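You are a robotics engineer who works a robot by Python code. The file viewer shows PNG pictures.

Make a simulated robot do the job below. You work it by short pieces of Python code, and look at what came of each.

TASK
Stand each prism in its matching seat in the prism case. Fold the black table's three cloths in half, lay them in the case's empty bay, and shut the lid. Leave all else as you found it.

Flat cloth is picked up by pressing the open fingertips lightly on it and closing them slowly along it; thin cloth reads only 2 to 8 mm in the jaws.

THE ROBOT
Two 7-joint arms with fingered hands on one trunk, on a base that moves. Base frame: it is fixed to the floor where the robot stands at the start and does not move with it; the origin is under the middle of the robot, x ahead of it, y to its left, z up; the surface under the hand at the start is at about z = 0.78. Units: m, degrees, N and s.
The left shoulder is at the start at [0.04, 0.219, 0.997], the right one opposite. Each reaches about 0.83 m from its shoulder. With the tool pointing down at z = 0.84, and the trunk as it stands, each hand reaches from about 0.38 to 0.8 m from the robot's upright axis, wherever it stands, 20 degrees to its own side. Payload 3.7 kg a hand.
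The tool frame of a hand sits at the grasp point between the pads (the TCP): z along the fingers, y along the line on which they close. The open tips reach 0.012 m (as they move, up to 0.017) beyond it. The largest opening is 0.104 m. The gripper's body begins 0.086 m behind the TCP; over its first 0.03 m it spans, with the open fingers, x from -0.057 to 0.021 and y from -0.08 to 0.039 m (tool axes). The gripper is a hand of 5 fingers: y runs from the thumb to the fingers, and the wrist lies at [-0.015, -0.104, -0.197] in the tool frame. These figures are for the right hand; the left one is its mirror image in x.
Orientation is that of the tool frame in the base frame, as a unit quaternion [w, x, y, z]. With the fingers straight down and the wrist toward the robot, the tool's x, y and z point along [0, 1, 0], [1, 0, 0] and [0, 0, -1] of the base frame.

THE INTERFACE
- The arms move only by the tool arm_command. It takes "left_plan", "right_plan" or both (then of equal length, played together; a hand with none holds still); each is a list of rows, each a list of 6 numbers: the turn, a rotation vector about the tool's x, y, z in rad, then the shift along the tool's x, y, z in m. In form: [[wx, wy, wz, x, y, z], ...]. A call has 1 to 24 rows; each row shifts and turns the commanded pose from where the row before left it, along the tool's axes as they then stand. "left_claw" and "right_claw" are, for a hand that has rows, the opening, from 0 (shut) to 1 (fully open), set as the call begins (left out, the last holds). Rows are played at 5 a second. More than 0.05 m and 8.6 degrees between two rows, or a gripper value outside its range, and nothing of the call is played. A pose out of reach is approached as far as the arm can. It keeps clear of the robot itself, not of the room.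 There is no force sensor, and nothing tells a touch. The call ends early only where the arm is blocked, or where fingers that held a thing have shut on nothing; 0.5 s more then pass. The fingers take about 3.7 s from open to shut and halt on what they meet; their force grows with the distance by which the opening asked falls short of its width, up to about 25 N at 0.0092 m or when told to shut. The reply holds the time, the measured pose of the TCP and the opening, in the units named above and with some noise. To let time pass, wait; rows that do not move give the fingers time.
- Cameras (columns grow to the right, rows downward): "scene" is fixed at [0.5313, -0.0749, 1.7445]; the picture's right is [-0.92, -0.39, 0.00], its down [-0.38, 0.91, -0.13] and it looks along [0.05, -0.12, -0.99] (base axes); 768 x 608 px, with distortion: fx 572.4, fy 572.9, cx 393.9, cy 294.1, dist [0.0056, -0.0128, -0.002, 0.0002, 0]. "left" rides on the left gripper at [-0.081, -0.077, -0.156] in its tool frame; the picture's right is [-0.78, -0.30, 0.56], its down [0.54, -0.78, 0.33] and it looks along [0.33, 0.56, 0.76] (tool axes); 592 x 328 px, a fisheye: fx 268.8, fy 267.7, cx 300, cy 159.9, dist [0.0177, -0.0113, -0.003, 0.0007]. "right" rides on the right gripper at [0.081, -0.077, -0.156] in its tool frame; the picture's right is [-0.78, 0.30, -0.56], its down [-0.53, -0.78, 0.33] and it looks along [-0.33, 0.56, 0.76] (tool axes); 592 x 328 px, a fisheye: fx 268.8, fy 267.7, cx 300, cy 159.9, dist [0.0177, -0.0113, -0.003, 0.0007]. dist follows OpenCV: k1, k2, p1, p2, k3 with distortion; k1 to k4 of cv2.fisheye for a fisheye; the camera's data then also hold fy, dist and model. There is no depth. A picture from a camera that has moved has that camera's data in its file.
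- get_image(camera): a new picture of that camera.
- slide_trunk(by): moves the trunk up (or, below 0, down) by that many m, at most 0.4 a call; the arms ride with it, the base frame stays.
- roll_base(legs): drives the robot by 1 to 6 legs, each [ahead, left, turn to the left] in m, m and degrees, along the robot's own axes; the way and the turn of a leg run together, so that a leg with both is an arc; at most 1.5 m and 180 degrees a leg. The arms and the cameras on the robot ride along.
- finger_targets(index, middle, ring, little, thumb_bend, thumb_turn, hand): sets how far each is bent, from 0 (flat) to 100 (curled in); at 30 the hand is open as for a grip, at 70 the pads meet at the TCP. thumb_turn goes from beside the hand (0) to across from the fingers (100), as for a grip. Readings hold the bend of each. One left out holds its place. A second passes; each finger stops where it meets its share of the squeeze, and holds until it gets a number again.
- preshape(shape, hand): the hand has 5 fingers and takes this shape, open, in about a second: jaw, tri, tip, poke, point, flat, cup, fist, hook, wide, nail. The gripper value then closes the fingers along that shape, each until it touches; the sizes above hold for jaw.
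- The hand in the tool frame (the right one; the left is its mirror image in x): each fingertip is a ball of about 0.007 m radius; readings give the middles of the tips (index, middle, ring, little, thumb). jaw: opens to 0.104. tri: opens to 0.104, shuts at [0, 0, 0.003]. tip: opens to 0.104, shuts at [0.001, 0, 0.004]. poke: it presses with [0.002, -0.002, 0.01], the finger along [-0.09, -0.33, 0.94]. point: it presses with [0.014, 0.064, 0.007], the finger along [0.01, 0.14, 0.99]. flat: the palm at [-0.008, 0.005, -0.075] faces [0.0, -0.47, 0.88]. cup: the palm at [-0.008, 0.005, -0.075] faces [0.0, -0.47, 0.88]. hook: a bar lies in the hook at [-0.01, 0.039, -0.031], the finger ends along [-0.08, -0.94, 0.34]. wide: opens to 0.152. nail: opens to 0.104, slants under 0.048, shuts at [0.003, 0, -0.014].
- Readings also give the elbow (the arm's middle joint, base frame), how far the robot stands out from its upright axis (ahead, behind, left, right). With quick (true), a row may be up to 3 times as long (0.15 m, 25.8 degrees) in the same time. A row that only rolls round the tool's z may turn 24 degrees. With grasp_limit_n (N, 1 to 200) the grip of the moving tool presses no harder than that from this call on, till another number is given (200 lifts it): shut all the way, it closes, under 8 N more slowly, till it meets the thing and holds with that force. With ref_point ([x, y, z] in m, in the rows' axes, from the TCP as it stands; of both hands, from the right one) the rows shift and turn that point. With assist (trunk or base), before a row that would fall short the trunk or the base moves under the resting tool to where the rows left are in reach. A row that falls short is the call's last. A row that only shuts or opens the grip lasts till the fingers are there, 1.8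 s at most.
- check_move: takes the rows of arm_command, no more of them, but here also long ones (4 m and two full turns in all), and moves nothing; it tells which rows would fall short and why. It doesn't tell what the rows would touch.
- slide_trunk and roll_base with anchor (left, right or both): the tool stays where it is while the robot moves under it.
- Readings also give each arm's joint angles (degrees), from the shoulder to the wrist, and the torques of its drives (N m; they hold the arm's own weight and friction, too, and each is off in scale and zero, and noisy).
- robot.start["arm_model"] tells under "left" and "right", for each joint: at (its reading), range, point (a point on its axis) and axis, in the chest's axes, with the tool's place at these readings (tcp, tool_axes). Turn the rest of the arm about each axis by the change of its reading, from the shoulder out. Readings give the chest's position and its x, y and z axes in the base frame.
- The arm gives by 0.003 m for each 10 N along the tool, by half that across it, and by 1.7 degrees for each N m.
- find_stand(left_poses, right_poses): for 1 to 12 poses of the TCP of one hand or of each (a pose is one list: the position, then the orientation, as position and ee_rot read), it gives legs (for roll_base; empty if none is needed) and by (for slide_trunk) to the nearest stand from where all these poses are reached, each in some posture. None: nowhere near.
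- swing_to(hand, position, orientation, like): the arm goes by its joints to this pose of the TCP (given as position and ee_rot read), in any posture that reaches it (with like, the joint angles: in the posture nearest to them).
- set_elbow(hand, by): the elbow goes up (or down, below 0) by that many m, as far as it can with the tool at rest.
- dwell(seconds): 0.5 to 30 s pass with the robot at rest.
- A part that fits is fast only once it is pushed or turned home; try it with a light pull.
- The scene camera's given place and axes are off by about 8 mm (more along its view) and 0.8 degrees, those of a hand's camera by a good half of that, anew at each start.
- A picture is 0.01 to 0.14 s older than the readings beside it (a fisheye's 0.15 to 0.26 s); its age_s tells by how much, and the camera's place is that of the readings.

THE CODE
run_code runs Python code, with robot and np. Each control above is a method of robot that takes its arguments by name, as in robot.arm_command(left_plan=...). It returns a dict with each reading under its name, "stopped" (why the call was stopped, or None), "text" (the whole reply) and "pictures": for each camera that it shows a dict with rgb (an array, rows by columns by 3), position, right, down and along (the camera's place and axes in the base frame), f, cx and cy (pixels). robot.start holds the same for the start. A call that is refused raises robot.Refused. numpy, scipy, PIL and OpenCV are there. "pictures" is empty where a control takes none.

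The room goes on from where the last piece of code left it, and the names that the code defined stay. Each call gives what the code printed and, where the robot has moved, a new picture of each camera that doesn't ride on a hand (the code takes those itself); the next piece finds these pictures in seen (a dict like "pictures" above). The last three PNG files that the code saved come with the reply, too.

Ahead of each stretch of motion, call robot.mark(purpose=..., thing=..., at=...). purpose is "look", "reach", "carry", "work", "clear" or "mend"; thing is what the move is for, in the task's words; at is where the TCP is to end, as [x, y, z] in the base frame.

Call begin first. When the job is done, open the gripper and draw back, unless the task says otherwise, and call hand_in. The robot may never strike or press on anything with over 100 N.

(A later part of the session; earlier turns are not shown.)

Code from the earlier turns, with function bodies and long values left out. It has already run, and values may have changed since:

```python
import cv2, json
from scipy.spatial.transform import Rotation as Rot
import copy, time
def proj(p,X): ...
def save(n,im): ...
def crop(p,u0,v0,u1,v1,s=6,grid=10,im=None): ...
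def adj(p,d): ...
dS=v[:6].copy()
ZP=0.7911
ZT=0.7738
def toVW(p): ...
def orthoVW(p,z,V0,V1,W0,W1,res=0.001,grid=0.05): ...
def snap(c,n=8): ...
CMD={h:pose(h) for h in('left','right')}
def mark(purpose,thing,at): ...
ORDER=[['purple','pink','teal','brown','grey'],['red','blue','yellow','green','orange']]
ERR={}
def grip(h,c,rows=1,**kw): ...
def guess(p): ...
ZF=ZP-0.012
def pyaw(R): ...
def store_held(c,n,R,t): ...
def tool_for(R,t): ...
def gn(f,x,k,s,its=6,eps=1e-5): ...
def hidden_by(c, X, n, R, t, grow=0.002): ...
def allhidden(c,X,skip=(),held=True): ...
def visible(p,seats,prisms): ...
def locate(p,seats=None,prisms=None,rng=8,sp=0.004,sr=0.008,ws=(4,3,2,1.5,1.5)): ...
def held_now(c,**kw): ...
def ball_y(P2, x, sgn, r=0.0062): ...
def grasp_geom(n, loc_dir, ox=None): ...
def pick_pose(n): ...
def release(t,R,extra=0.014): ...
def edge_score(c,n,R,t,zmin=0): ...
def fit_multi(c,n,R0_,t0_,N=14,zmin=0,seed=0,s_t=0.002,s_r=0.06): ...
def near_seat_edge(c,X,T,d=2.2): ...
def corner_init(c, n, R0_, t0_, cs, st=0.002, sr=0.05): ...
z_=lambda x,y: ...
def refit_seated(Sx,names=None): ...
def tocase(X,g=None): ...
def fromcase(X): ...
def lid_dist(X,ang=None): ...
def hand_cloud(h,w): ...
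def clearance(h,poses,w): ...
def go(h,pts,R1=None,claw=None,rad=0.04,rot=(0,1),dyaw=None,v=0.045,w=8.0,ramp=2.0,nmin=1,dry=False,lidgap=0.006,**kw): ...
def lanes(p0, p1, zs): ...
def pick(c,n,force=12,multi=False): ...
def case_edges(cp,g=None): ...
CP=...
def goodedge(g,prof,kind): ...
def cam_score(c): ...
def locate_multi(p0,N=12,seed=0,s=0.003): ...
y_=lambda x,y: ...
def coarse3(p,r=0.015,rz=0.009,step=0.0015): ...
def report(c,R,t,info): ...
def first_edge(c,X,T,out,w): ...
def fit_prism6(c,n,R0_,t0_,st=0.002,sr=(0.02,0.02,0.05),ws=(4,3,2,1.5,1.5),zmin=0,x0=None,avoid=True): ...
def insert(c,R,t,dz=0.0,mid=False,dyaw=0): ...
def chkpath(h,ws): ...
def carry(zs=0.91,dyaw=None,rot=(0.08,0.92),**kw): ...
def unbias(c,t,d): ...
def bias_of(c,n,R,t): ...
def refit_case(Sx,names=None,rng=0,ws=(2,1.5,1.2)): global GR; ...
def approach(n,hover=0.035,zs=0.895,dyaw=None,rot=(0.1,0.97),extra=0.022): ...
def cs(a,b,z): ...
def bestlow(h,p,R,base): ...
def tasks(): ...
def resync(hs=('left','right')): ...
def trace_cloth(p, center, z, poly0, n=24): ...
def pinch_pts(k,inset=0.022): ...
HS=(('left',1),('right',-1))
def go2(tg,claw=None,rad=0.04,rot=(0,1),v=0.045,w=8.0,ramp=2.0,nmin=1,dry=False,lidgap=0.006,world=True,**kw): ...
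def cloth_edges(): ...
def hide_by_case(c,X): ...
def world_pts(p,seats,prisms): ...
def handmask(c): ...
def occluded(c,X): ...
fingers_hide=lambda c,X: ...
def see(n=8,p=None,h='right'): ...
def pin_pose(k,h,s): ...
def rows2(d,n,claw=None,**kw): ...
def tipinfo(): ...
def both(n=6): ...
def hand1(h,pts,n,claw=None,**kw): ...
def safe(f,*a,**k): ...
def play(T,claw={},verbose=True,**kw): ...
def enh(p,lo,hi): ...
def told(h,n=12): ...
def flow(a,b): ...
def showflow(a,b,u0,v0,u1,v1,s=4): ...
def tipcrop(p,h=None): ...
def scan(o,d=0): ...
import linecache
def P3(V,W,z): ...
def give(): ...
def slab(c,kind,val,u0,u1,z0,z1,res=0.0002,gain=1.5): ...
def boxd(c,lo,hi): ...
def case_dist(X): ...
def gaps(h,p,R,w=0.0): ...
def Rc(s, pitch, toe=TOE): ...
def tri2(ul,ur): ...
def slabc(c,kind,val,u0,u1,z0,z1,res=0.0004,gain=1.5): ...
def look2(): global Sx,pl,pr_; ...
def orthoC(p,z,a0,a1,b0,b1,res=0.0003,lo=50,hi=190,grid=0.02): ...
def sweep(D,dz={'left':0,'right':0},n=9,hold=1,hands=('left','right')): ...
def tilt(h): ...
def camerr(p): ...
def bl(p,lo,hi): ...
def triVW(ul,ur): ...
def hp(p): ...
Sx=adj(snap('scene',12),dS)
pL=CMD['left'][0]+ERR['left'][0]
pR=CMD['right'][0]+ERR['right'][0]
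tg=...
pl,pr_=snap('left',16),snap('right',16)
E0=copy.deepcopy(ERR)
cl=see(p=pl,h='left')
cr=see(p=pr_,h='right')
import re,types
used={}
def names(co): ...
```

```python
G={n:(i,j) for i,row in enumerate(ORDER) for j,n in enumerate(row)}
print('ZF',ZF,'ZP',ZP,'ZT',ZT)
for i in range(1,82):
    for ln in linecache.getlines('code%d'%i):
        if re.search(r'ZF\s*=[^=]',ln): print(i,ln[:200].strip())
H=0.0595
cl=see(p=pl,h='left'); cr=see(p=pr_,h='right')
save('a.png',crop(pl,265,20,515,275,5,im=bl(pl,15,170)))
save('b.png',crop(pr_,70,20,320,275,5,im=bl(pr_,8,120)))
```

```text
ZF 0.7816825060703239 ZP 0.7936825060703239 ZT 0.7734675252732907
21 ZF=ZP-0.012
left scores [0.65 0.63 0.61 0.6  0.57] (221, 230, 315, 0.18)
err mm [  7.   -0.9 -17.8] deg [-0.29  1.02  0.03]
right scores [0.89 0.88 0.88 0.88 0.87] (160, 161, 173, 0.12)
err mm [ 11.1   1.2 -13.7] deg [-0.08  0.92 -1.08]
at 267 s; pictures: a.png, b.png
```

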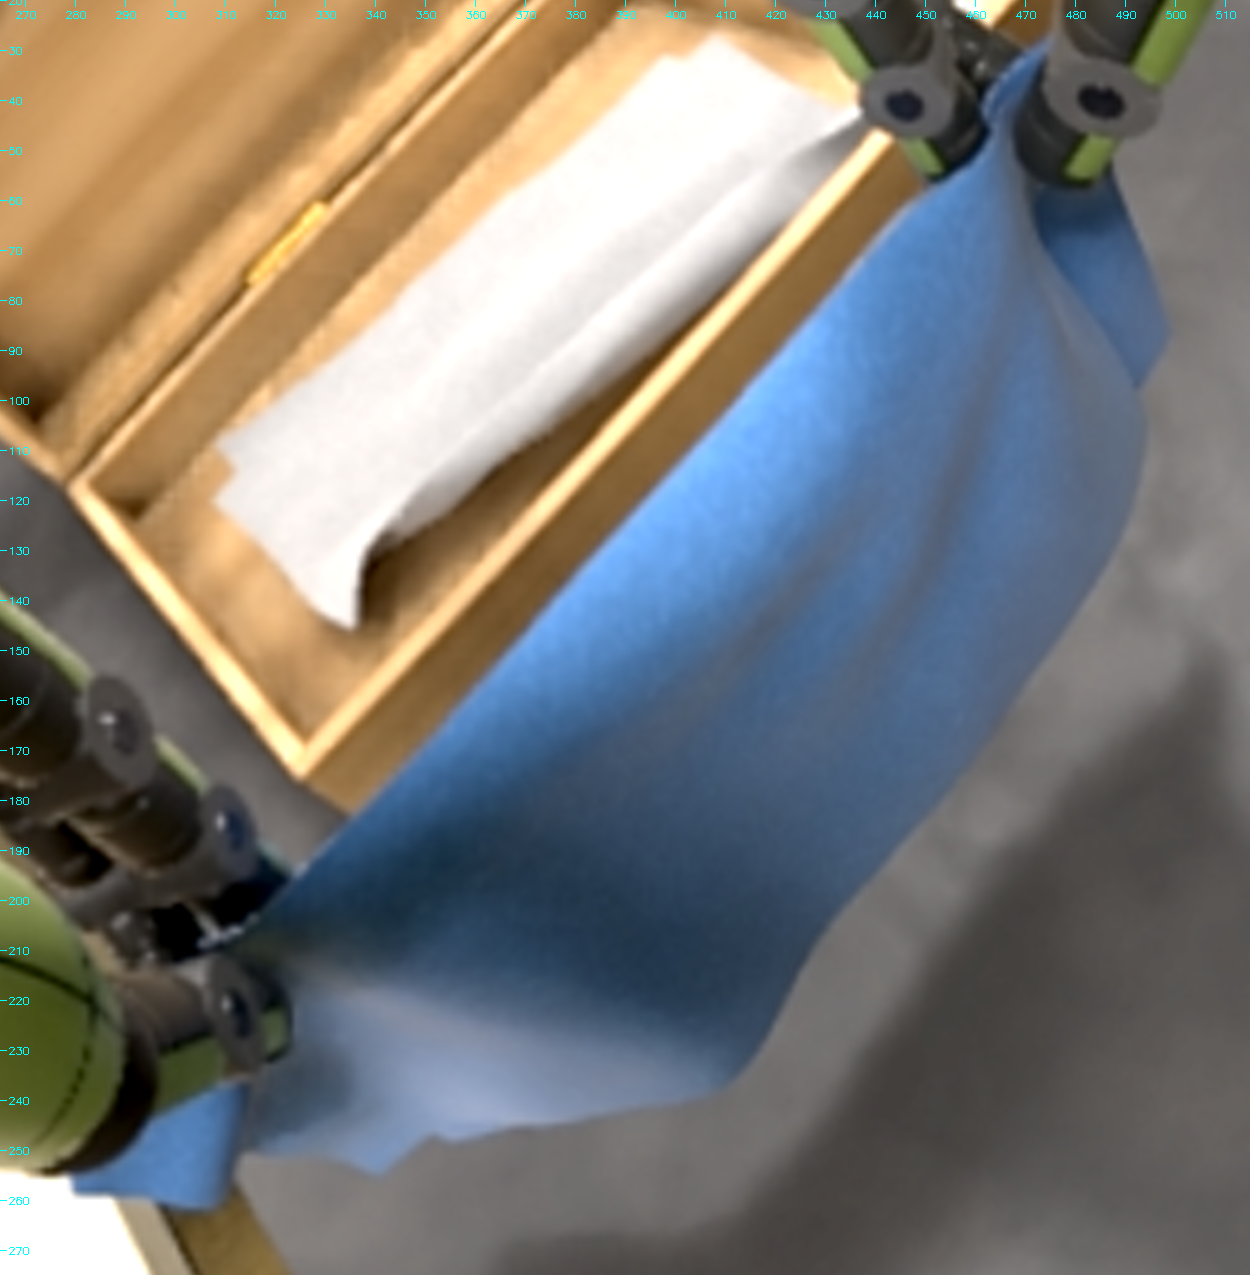

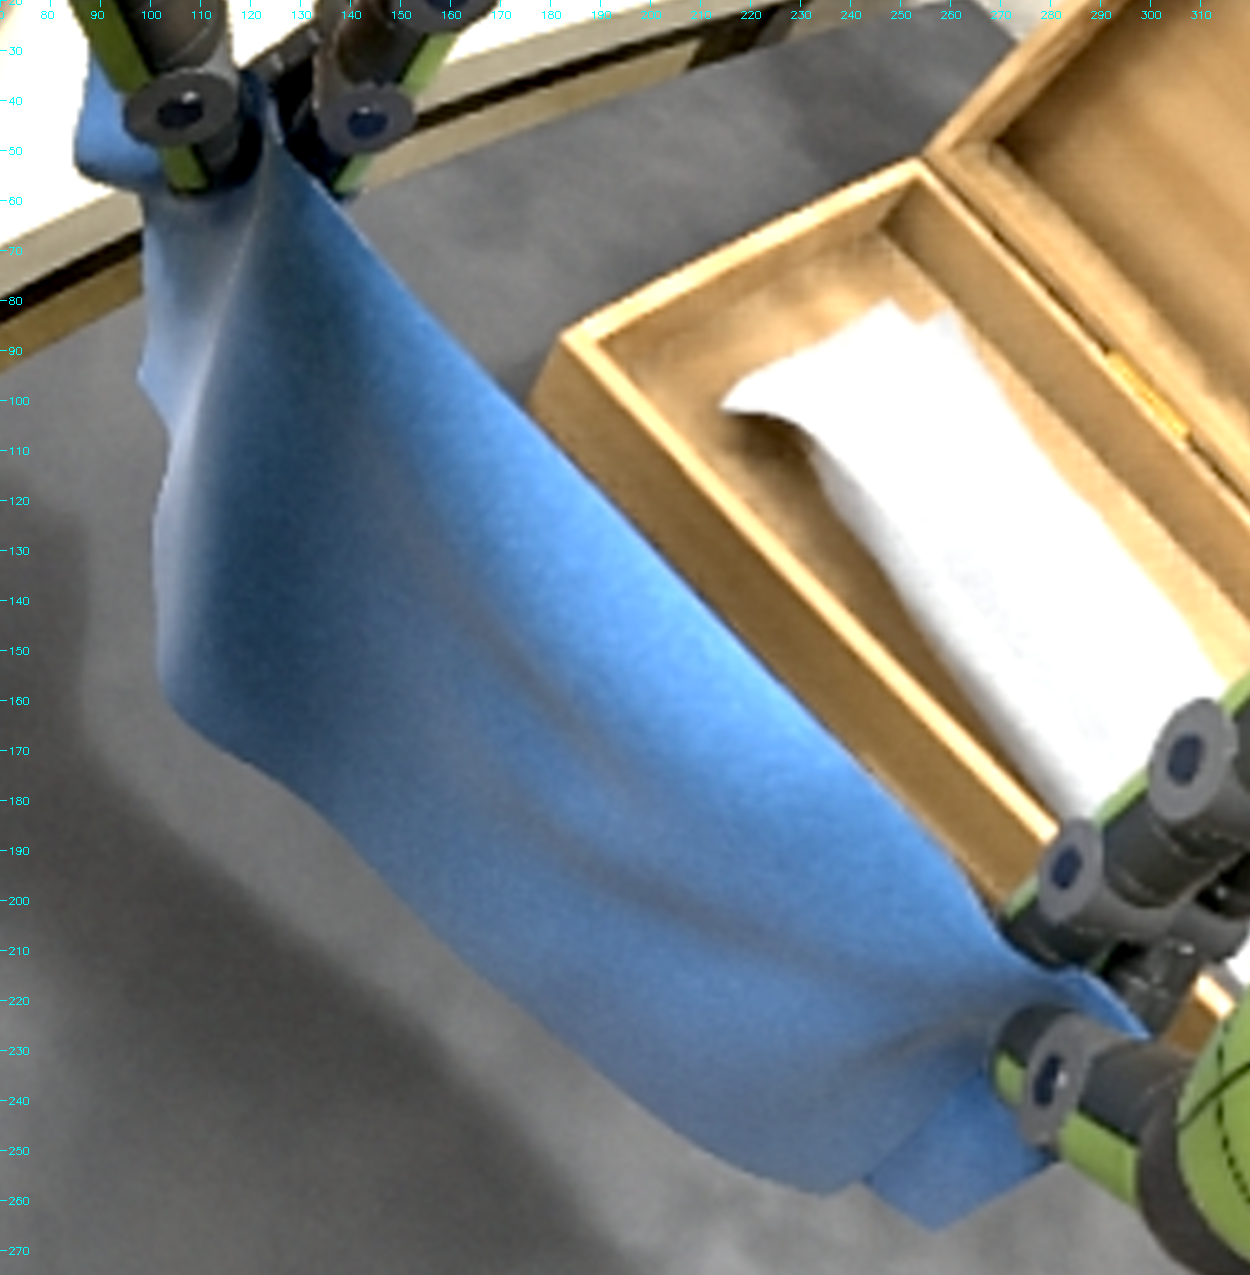

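```python
Sx=adj(snap('scene',12),dS)
ERR=copy.deepcopy(E0); gl,gr=guess(pl),guess(pr_)
def overlay(c,u0,v0,u1,v1,s=4):
    o=crop(c,u0,v0,u1,v1,s); X,_=case_edges(CP); uv=(proj(c,X)-[u0,v0])*s
    for q in uv: cv2.circle(o,tuple(np.round(q).astype(int)),1,(255,0,255),-1)
    return o
save('a.png',np.hstack([overlay(gr,170,20,340,190),overlay(cr,170,20,340,190)]))
save('b.png',np.hstack([overlay(gl,265,10,435,180),overlay(cl,265,10,435,180)]))
save('s.png',overlay(Sx,100,270,350,520))
```

```text
at 267 s; pictures: a.png, b.png, s.png
```

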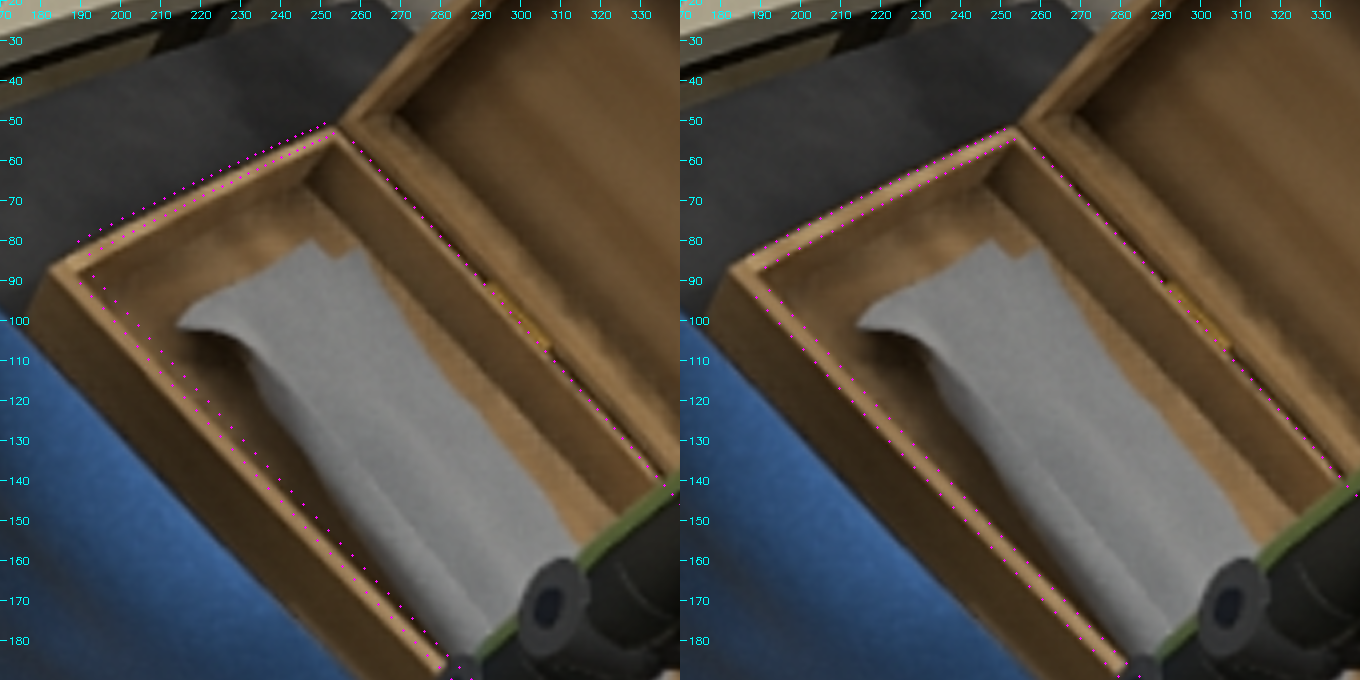

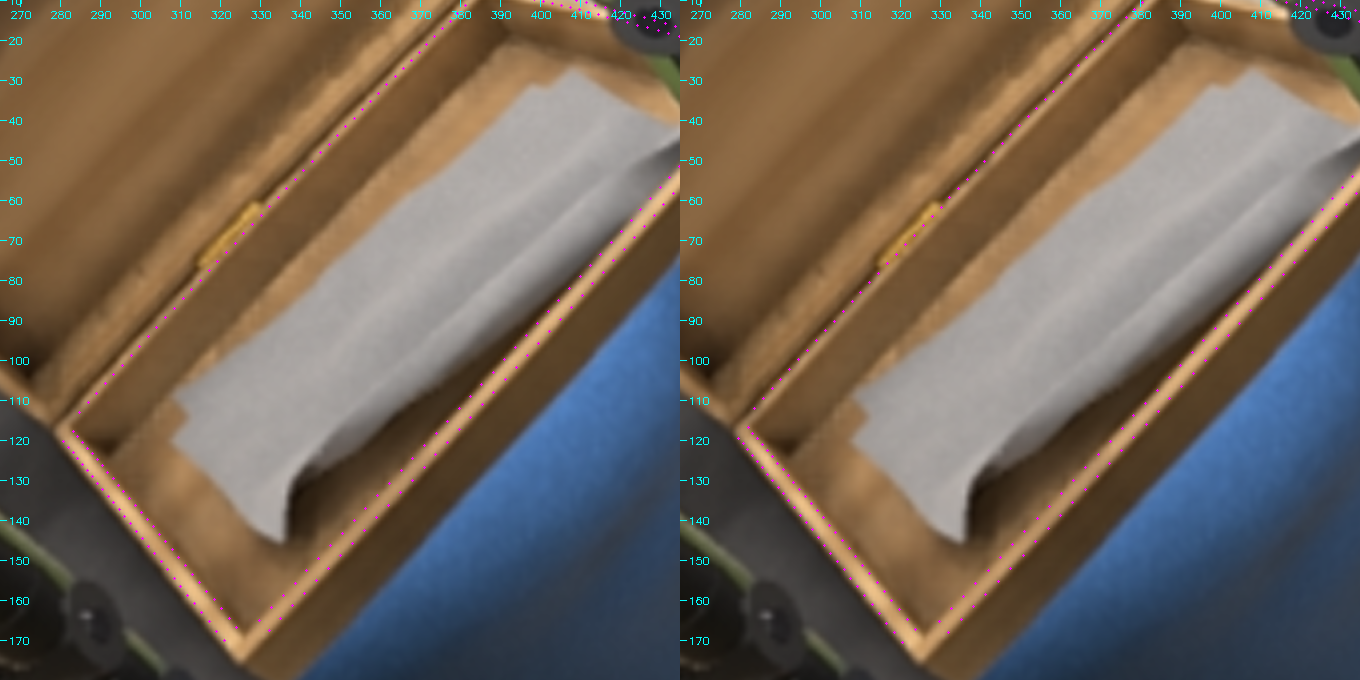

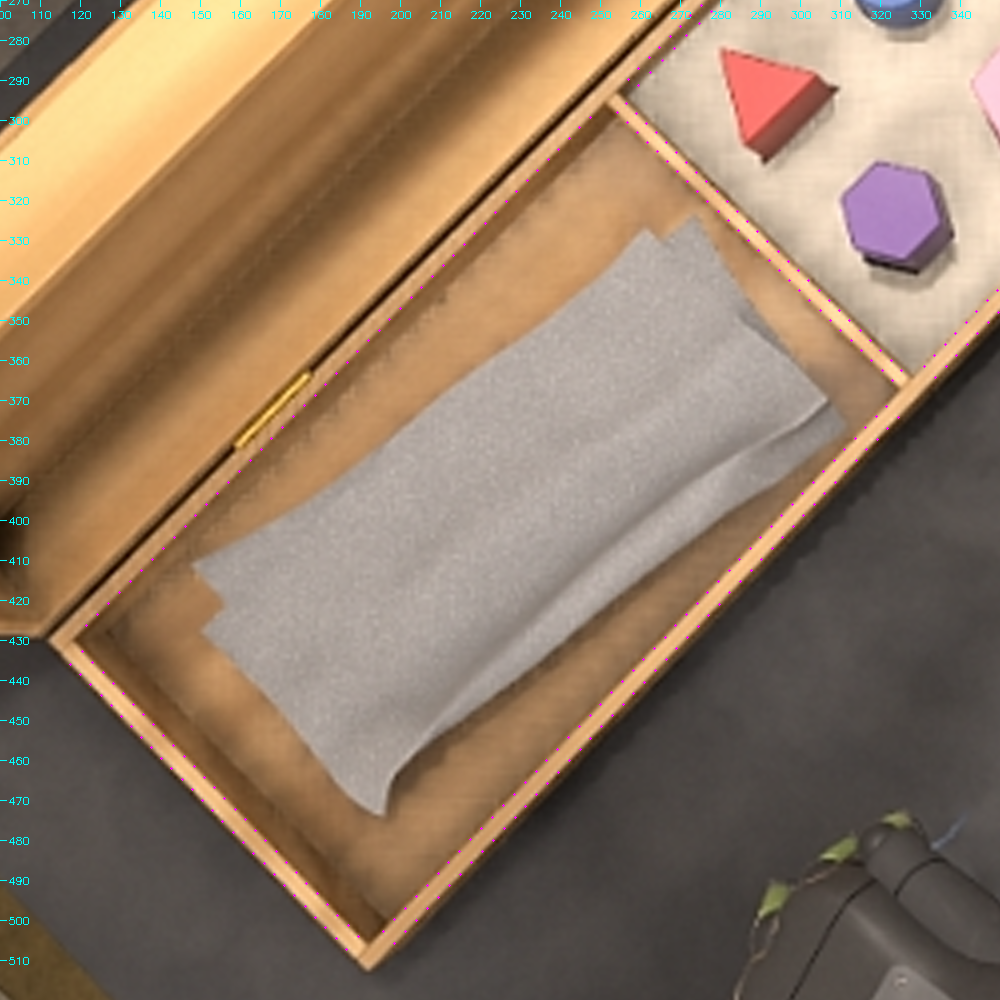

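```python
cl,cr=gl,gr
for n_,a_,b_ in(('drape tip',(410,238),(104,162)),('left corner?',(340,254),(98,95)),('right corner',(498,86),(257,265)),('right notch',(492,97),(243,256)),('flap',(309,261),(86,53)),('hem mid',(430,206),(133,182))): print(n_,triVW(a_,b_))
for h,s in HS: print(h,np.round(toVW(CMD[h][0]+ERR[h][0]),4),CMD[h][0][2]+ERR[h][0][2]-ZT)
save('s.png',np.vstack([orthoVW(Sx,z_,0.41,0.53,0.27,0.58,res=0.0003,grid=0.02) for z_ in(0.83,0.94)]))
```

```text
drape tip (array([0.4412, 0.4815, 0.0435]), np.float64(3.5))
left corner? (array([0.4858, 0.5573, 0.0385]), np.float64(4.4))
right corner (array([0.4719, 0.2958, 0.0695]), np.float64(1.6))
right notch (array([0.4663, 0.3159, 0.0761]), np.float64(2.0))
flap (array([0.4623, 0.5566, 0.1197]), np.float64(3.2))
hem mid (array([0.4487, 0.4437, 0.0519]), np.float64(2.8))
left [0.47  0.513] 0.1715324747267093
right [0.47  0.335] 0.1715324747267093
at 267 s; pictures: s.png
```

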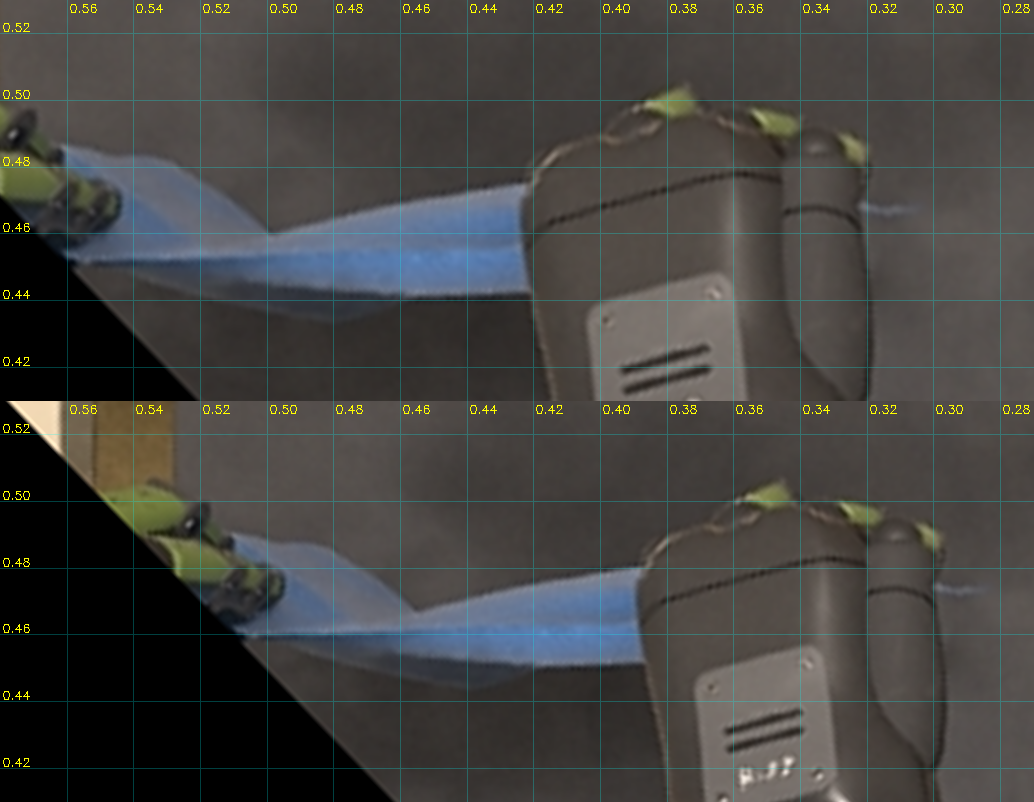

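```python
BB={'left':0.287,'right':0.104}
mark('carry','blue cloth',cs(0.10,BB['right'],0.928))
ERR['left']=(np.array([0.0,-0.0005,-0.0085]),ERR['left'][1]); ERR['right']=(np.array([0.001,-0.002,-0.0075]),Rot.from_rotvec(np.radians([-0.35,0.85,-0.8])).as_matrix())
tg={'left':([cs(-0.07,BB['left']+0.012,0.955),cs(0.03,BB['left'],0.953),cs(0.092,BB['left'],0.938)],Rc(1,28)),'right':([cs(-0.07,BB['right']+0.012,0.95),cs(0.03,BB['right'],0.945),cs(0.10,BB['right'],0.926)],Rc(-1,28))}
safe(go2,tg,v=0.03,rad=0.05,ramp=3); tipinfo()
look2()
save('s.png',orthoC(Sx,0.811,-0.06,0.16,0.03,0.40,lo=20,hi=220,res=0.0004))
```

```text
lid clearance mm 21 rows 13
left rows 13 at [0.857 0.128 0.946] off mm [ 0.4 -3.1 -0.5] deg [-0.1  0.2 -0.2] open 0.0 t 270.1
right rows 13 at [ 0.7947 -0.0378  0.9339] off mm [0.3 2.3 0.4] deg [0.  0.2 0.1] open 0.0 t 270.1
left [90.5, 28.1, -93.8, 67.7, 41.9, -35.5, 48.9] elbow V,W,z [0.32  0.652] 1.091
right [76.7, 12.4, -68.4, 59.7, 26.8, -46.2, 39.9] elbow V,W,z [0.345 0.032] 1.024
left open 0.0 [[-0.0092, 0.0039, 0.0045], [0.0081, 0.0017, 0.005], [-0.001, -0.0105, 0.0037]] off [ 0.4 -3.1 -0.5]
right open 0.0 [[0.0091, 0.0024, 0.0036], [-0.0069, -0.0005, 0.004], [0.0034, -0.0125, 0.0033]] off [0.3 2.3 0.4]
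at 270 s; pictures: scene, b.png, s.png
```

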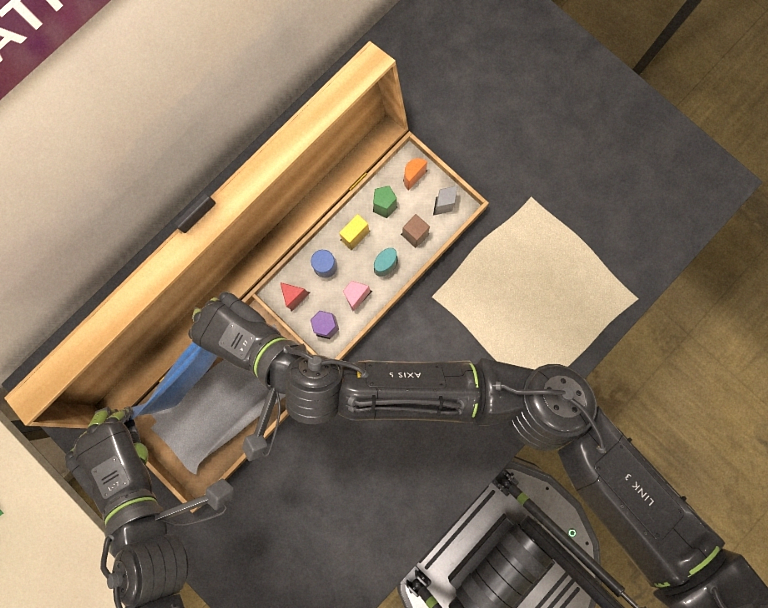

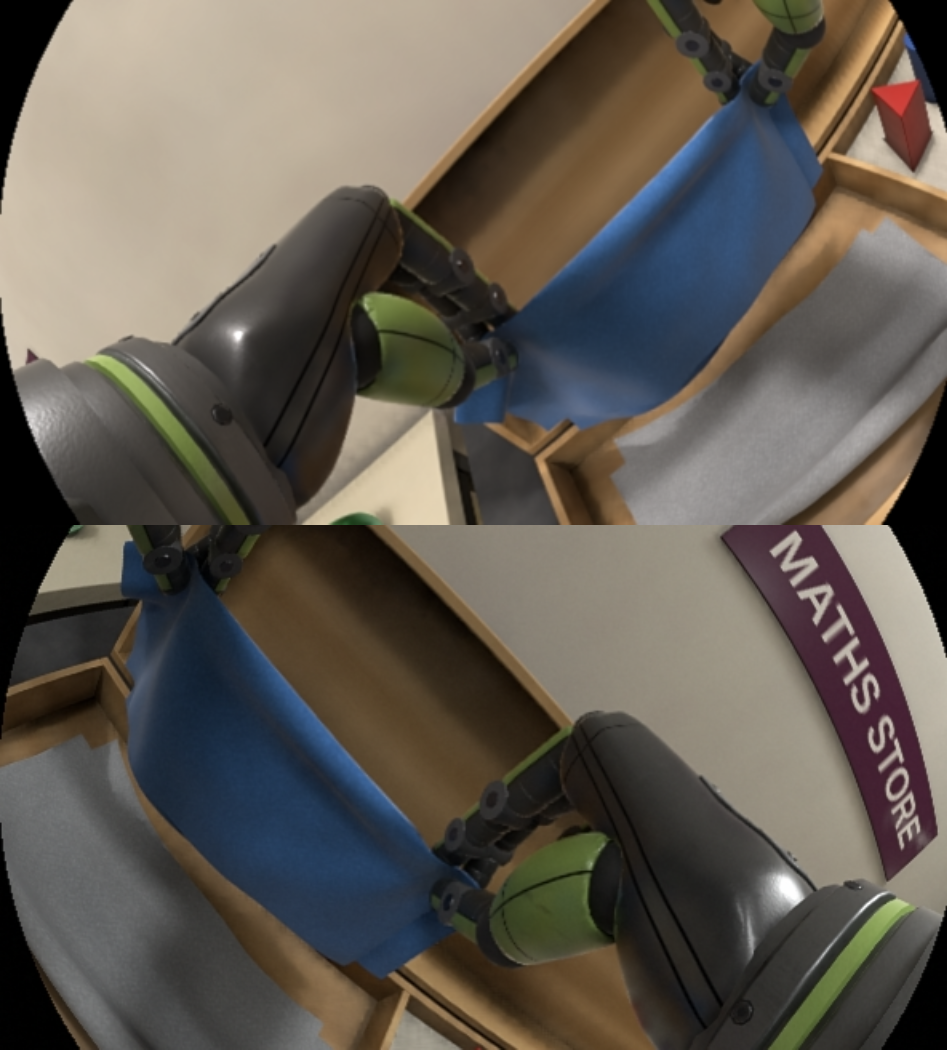

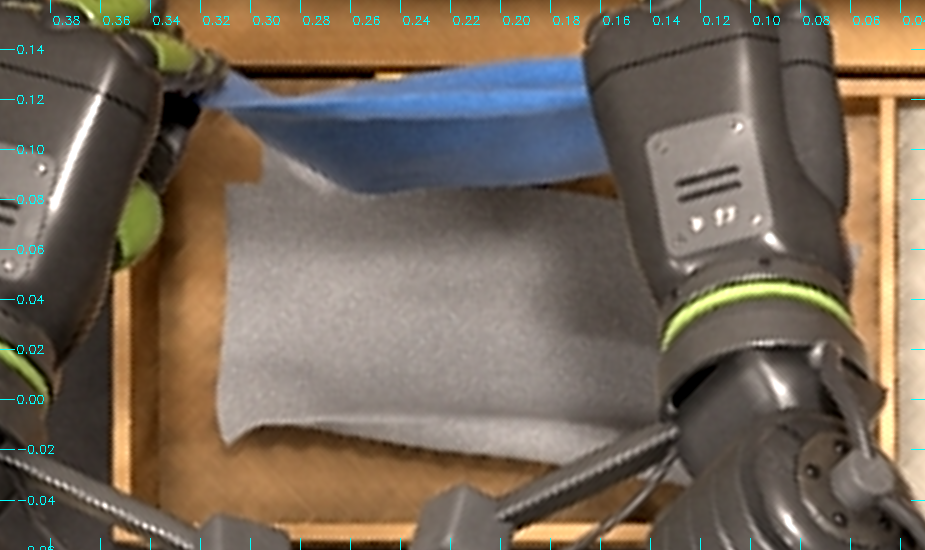

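```python
BB={'left':0.2845,'right':0.1055}
mark('carry','blue cloth',cs(0.03,BB['right'],0.845))
tg={'left':([cs(0.095,BB['left'],0.919),cs(0.052,BB['left'],0.888),cs(0.020,BB['left'],0.853)],Rc(1,18)),'right':([cs(0.107,BB['right'],0.903),cs(0.063,BB['right'],0.873),cs(0.030,BB['right'],0.843)],Rc(-1,18))}
safe(go2,tg,v=0.013,rad=0.012,lidgap=0.003,rot=(0.45,1)); tipinfo()
look2(); Sx=adj(snap('scene',16),dS)
save('s.png',orthoC(Sx,0.79,-0.06,0.15,0.03,0.38,lo=20,hi=210,res=0.00032))
```

```text
lid clearance mm 14 rows 12
left rows 12 at [0.7906 0.1552 0.8599] off mm [ 1.7 -0.6 -1.6] deg [-0.1 -0.1  0.1] open 0.0 t 273.1
right rows 12 at [ 0.7301 -0.0111  0.8505] off mm [0.  1.3 0. ] deg [-0.3  0.1  0. ] open 0.0 t 273.1
left [84.1, 34.3, -94.4, 81.8, 39.1, -43.0, 55.1] elbow V,W,z [0.302 0.682] 1.0612
right [68.7, 17.8, -70.5, 73.8, 27.0, -54.9, 45.3] elbow V,W,z [0.327 0.003] 0.9861
left open 0.0 [[-0.0092, 0.0039, 0.0045], [0.0081, 0.0017, 0.005], [-0.001, -0.0105, 0.0037]] off [ 1.7 -0.6 -1.6]
right open 0.0 [[0.0091, 0.0024, 0.0036], [-0.0067, -0.0008, 0.0033], [0.0034, -0.0125, 0.0033]] off [0.  1.3 0. ]
at 273 s; pictures: scene, b.png, s.png
```

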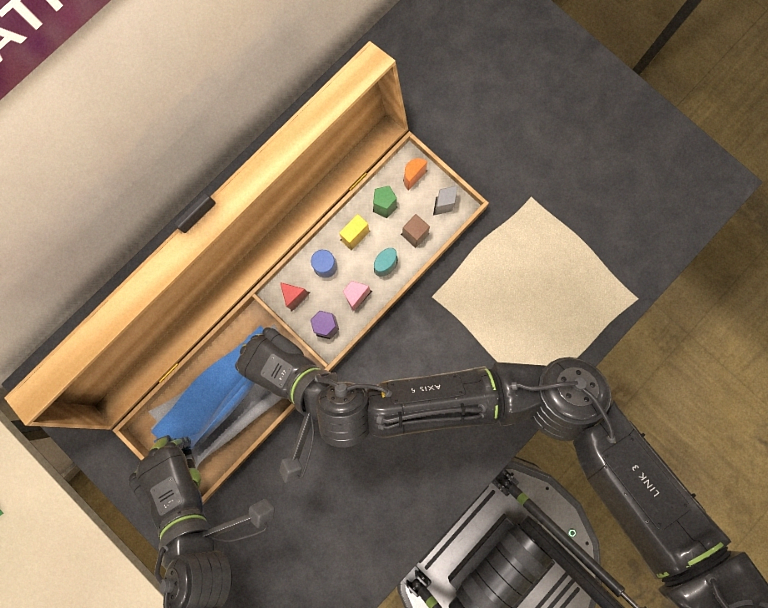

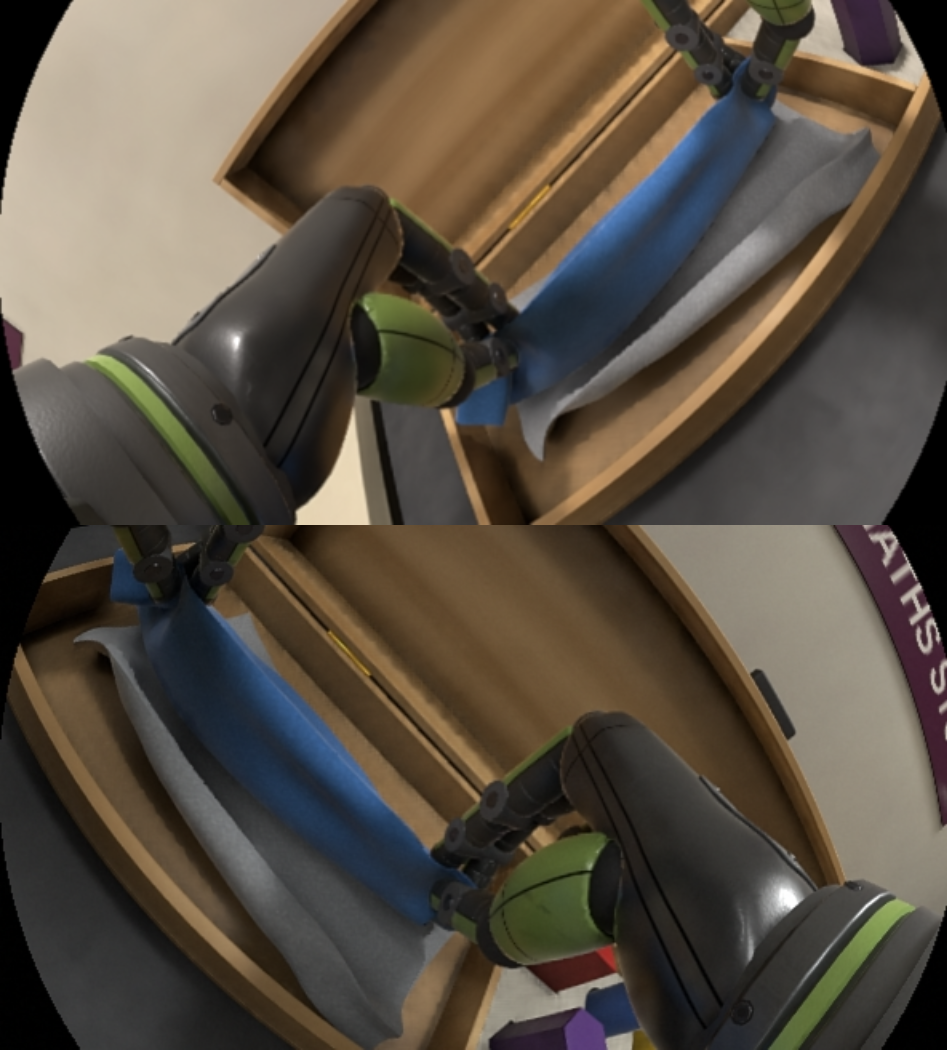

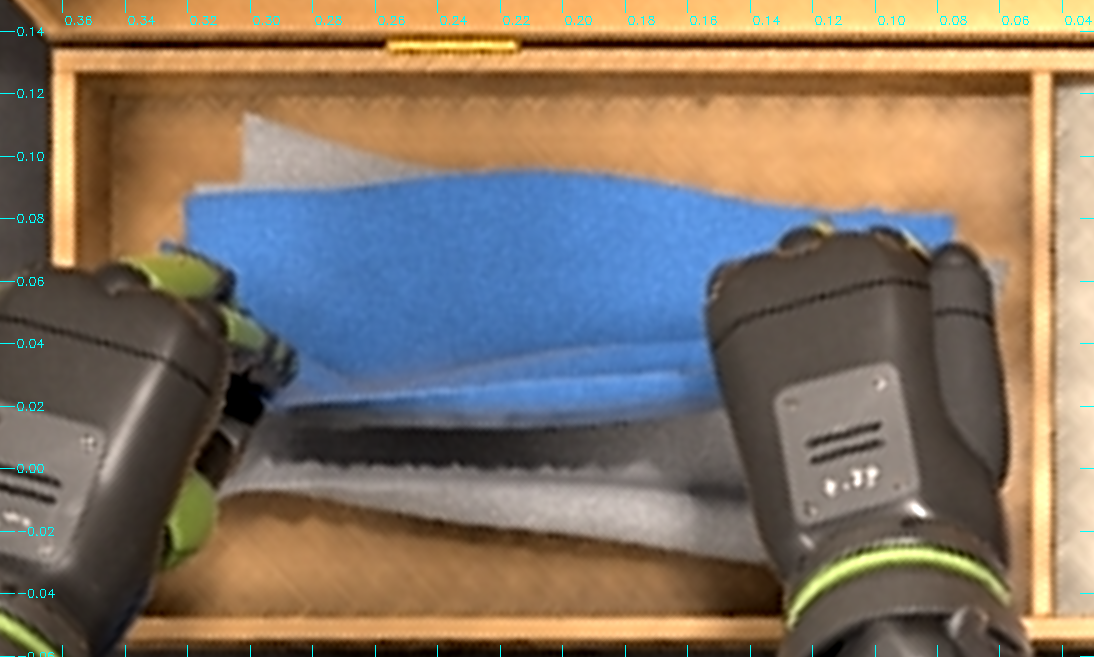

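```python
pl,pr_=snap('left',20),snap('right',20)
save('a.png',np.hstack([crop(pl,420,20,520,120,7,im=bl(pl,10,170)),crop(pl,275,180,375,280,7,im=bl(pl,10,150))]))
save('b.png',np.hstack([crop(pr_,65,10,175,120,6.5,im=bl(pr_,8,130)),crop(pr_,220,175,330,285,6.5,im=bl(pr_,8,120))]))
```

```text
at 273 s; pictures: a.png, b.png
```

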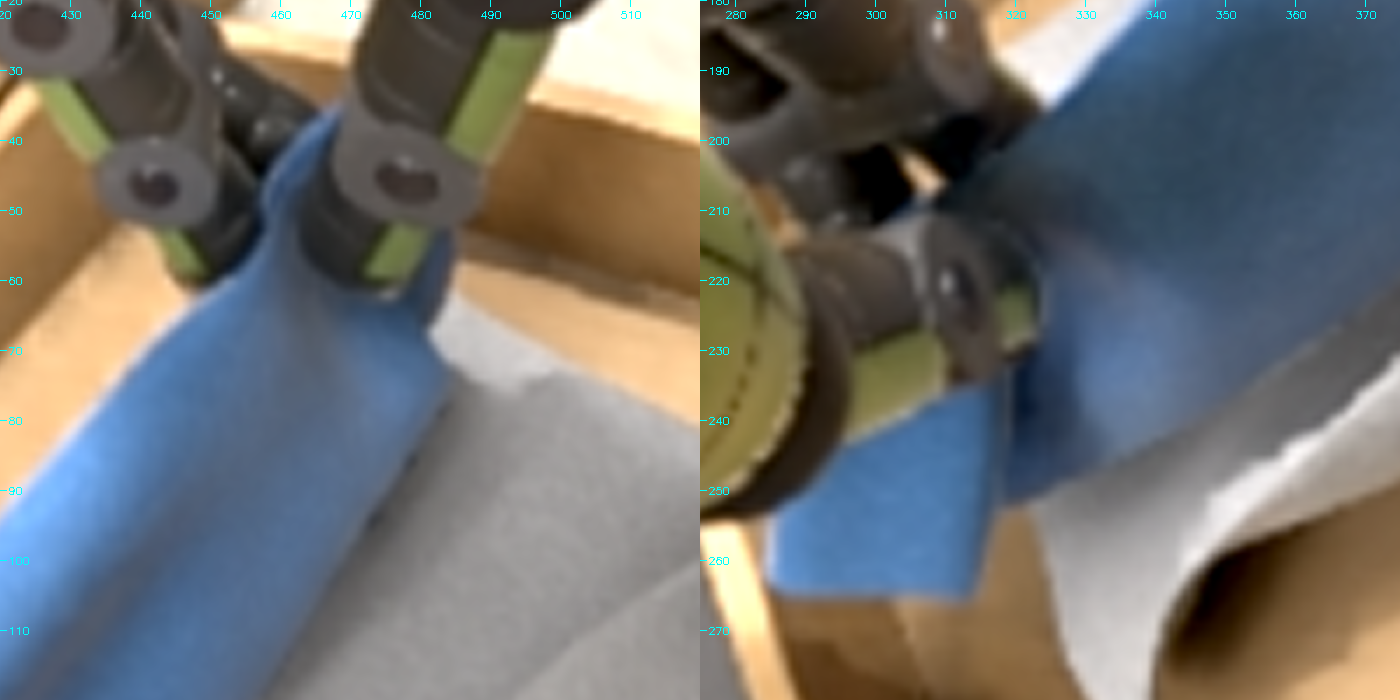

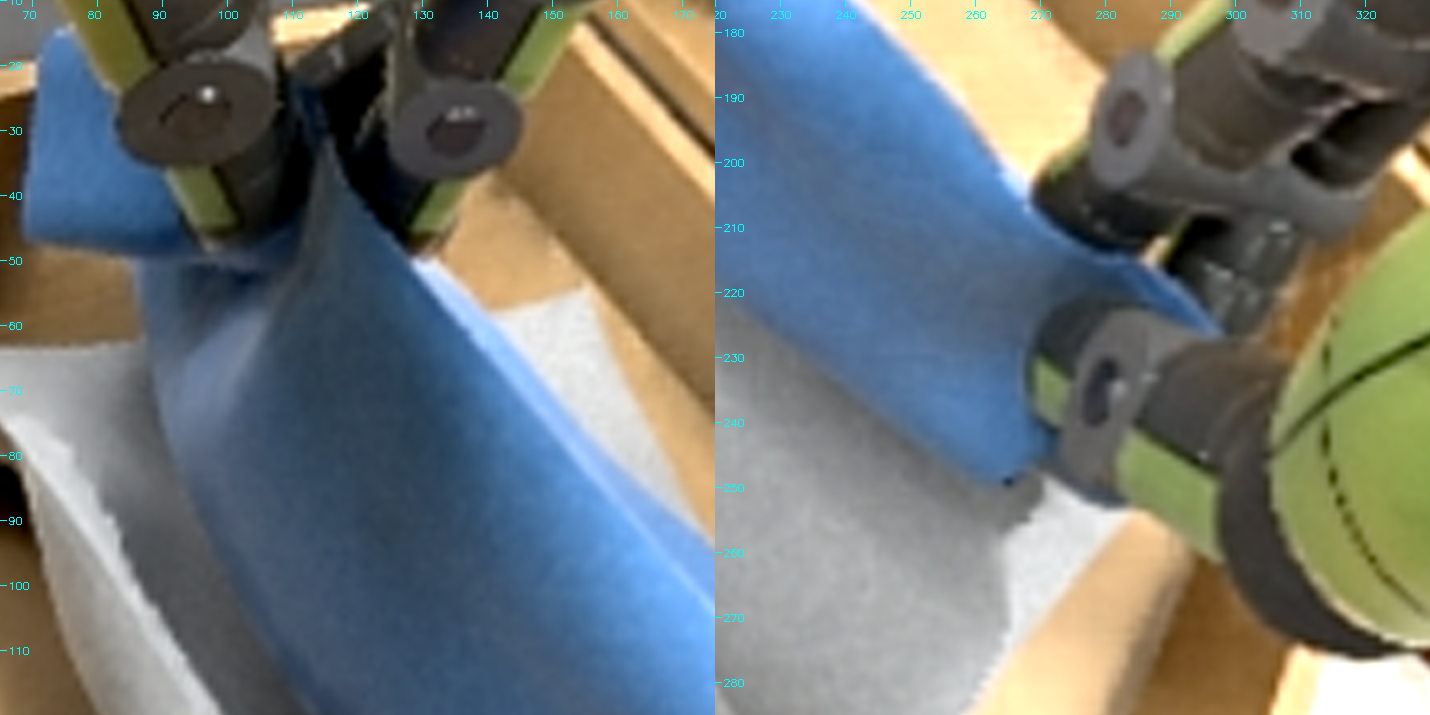

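```python
mark('carry','blue cloth',cs(-0.008,BB['right'],0.822))
tg={'left':([cs(-0.011,BB['left'],0.823)],Rc(1,4)),'right':([cs(-0.008,BB['right'],0.822)],Rc(-1,4))}
safe(go2,tg,v=0.011,lidgap=0.003); tipinfo()
look2(); Sx=adj(snap('scene',20),dS)
save('s.png',orthoC(Sx,0.79,-0.06,0.15,0.03,0.38,lo=20,hi=210,res=0.00032))
```

```text
lid clearance mm 68 rows 6
left rows 6 at [0.7626 0.1673 0.8307] off mm [ 2.4 -0.1 -0.8] deg [-0.4 -0.3  0.1] open 0.0 t 275.5
right rows 6 at [0.6955 0.0034 0.8297] off mm [0.7 1.6 0.2] deg [-0.3 -0.1 -0.2] open 0.0 t 275.5
left [86.8, 32.8, -97.8, 78.7, 59.3, -47.0, 44.6] elbow V,W,z [0.307 0.676] 1.0711
right [70.4, 17.4, -70.3, 73.0, 41.4, -63.7, 40.3] elbow V,W,z [0.331 0.005] 0.9921
left open 0.0 [[-0.0092, 0.0039, 0.0045], [0.0081, 0.0017, 0.005], [-0.001, -0.0105, 0.0037]] off [ 2.4 -0.1 -0.8]
right open 0.0 [[0.0091, 0.0024, 0.0036], [-0.009, -0.0005, 0.0047], [0.0034, -0.0125, 0.0033]] off [0.7 1.6 0.2]
at 276 s; pictures: scene, b.png, s.png
```

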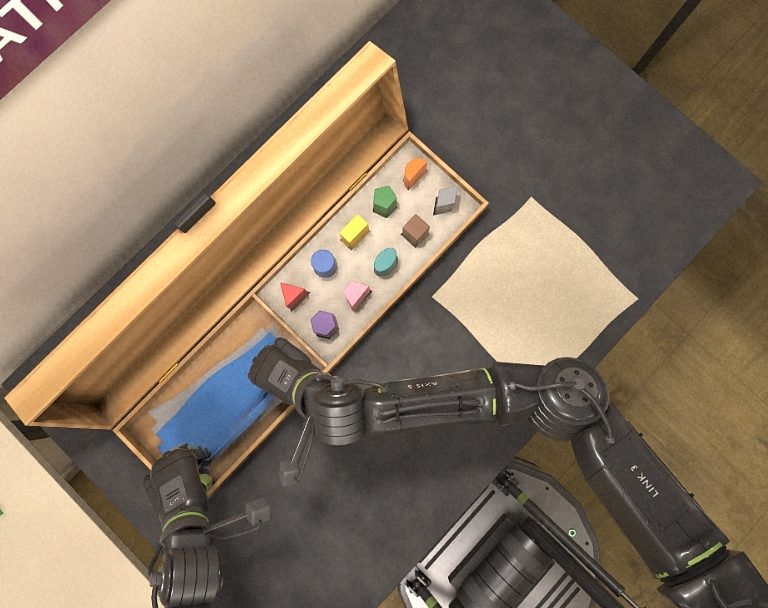

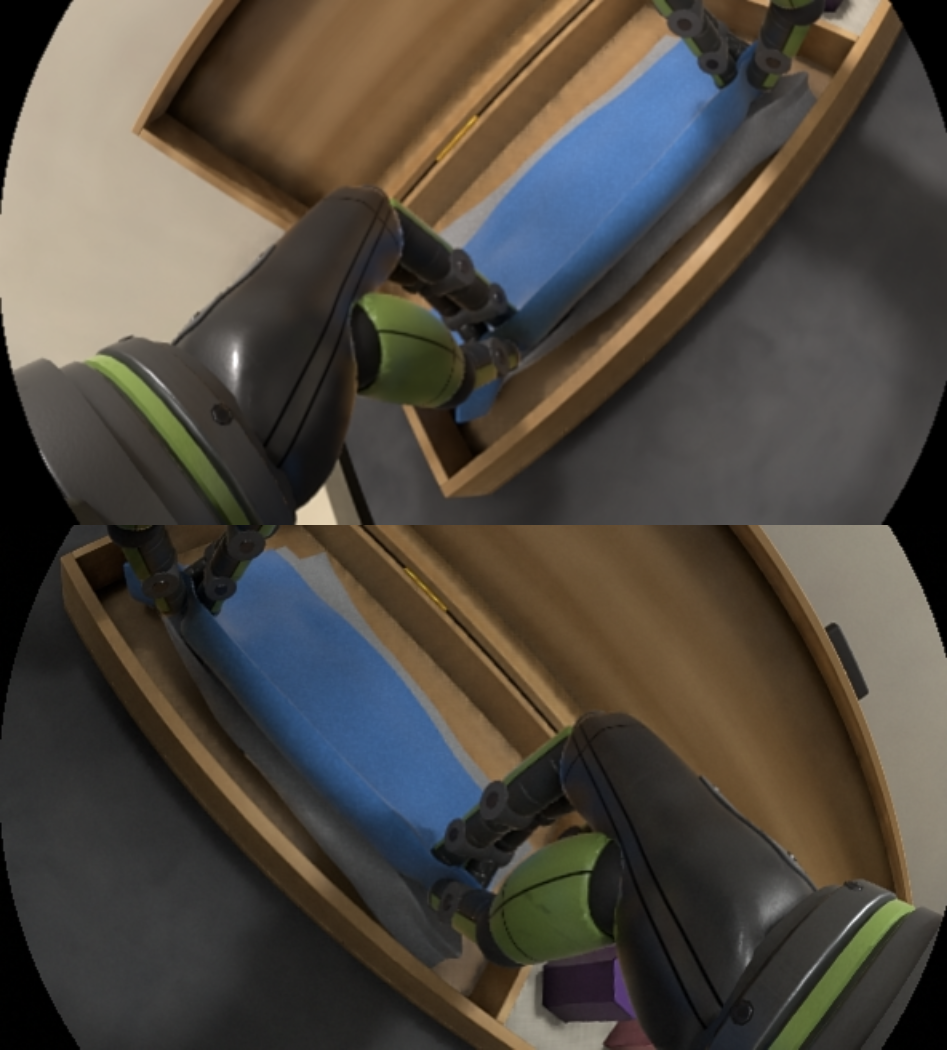

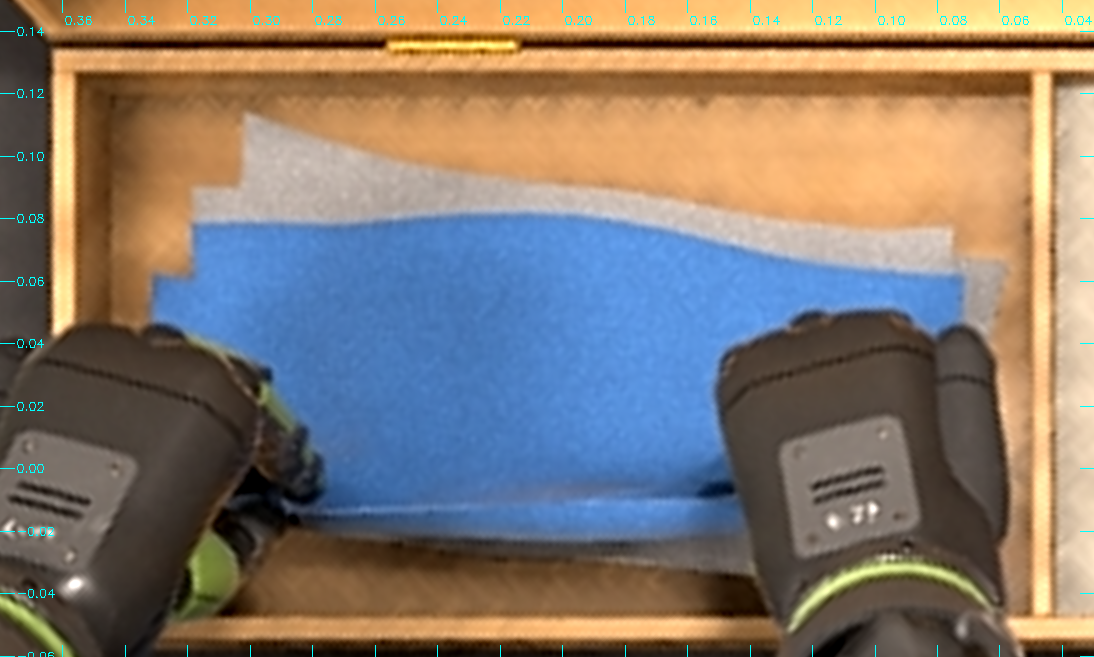

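```python
mark('mend','blue cloth',cs(0.122,BB['right'],0.915))
tg={'left':([cs(0.04,BB['left'],0.895),cs(0.075,BB['left'],0.930),cs(0.105,BB['left'],0.930)],Rc(1,31)),'right':([cs(0.045,BB['right'],0.885),cs(0.085,BB['right'],0.916),cs(0.120,BB['right'],0.915)],Rc(-1,31))}
for h,s in HS: print(h,gaps(h,tg[h][0][-1],tg[h][1]))
print(gaps('left',cs(0.106,BB['left'],0.92),Rc(1,31)),gaps('right',cs(0.121,BB['right'],0.904),Rc(-1,31)))
safe(go2,tg,v=0.022,rad=0.025,lidgap=0.0,rot=(0,0.8)); tipinfo()
look2()
```

```text
left {'front': 152, 'back': 107, 'left': 121, 'div': 246, 'prisms': 245, 'lid': 20}
right {'front': 147, 'back': 90, 'left': 241, 'div': 104, 'prisms': 97, 'lid': 2}
{'front': 144, 'back': 97, 'left': 112, 'div': 240, 'prisms': 238, 'lid': 17} {'front': 139, 'back': 79, 'left': 233, 'div': 95, 'prisms': 89, 'lid': 0}
lid clearance mm 2 rows 10
left rows 10 at [0.8694 0.1237 0.9382] off mm [ 1.7 -0.2 -0.3] deg [-0.  -0.2 -0. ] open 0.0 t 278.1
right rows 10 at [ 0.8143 -0.0437  0.9236] off mm [0.8 2.5 1.1] deg [-0.2 -0.2 -0. ] open 0.0 t 278.1
left [87.9, 26.9, -92.9, 65.1, 34.5, -32.5, 52.8] elbow V,W,z [0.323 0.646] 1.0792
right [76.2, 9.7, -69.8, 52.9, 22.5, -39.5, 42.3] elbow V,W,z [0.346 0.047] 1.0218
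left open 0.0 [[-0.0092, 0.0039, 0.0045], [0.0081, 0.0017, 0.005], [-0.001, -0.0105, 0.0037]] off [ 1.7 -0.2 -0.3]
right open 0.0 [[0.0091, 0.0024, 0.0036], [-0.009, -0.0005, 0.0047], [0.0034, -0.0125, 0.0033]] off [0.8 2.5 1.1]
at 278 s; pictures: scene, b.png
```

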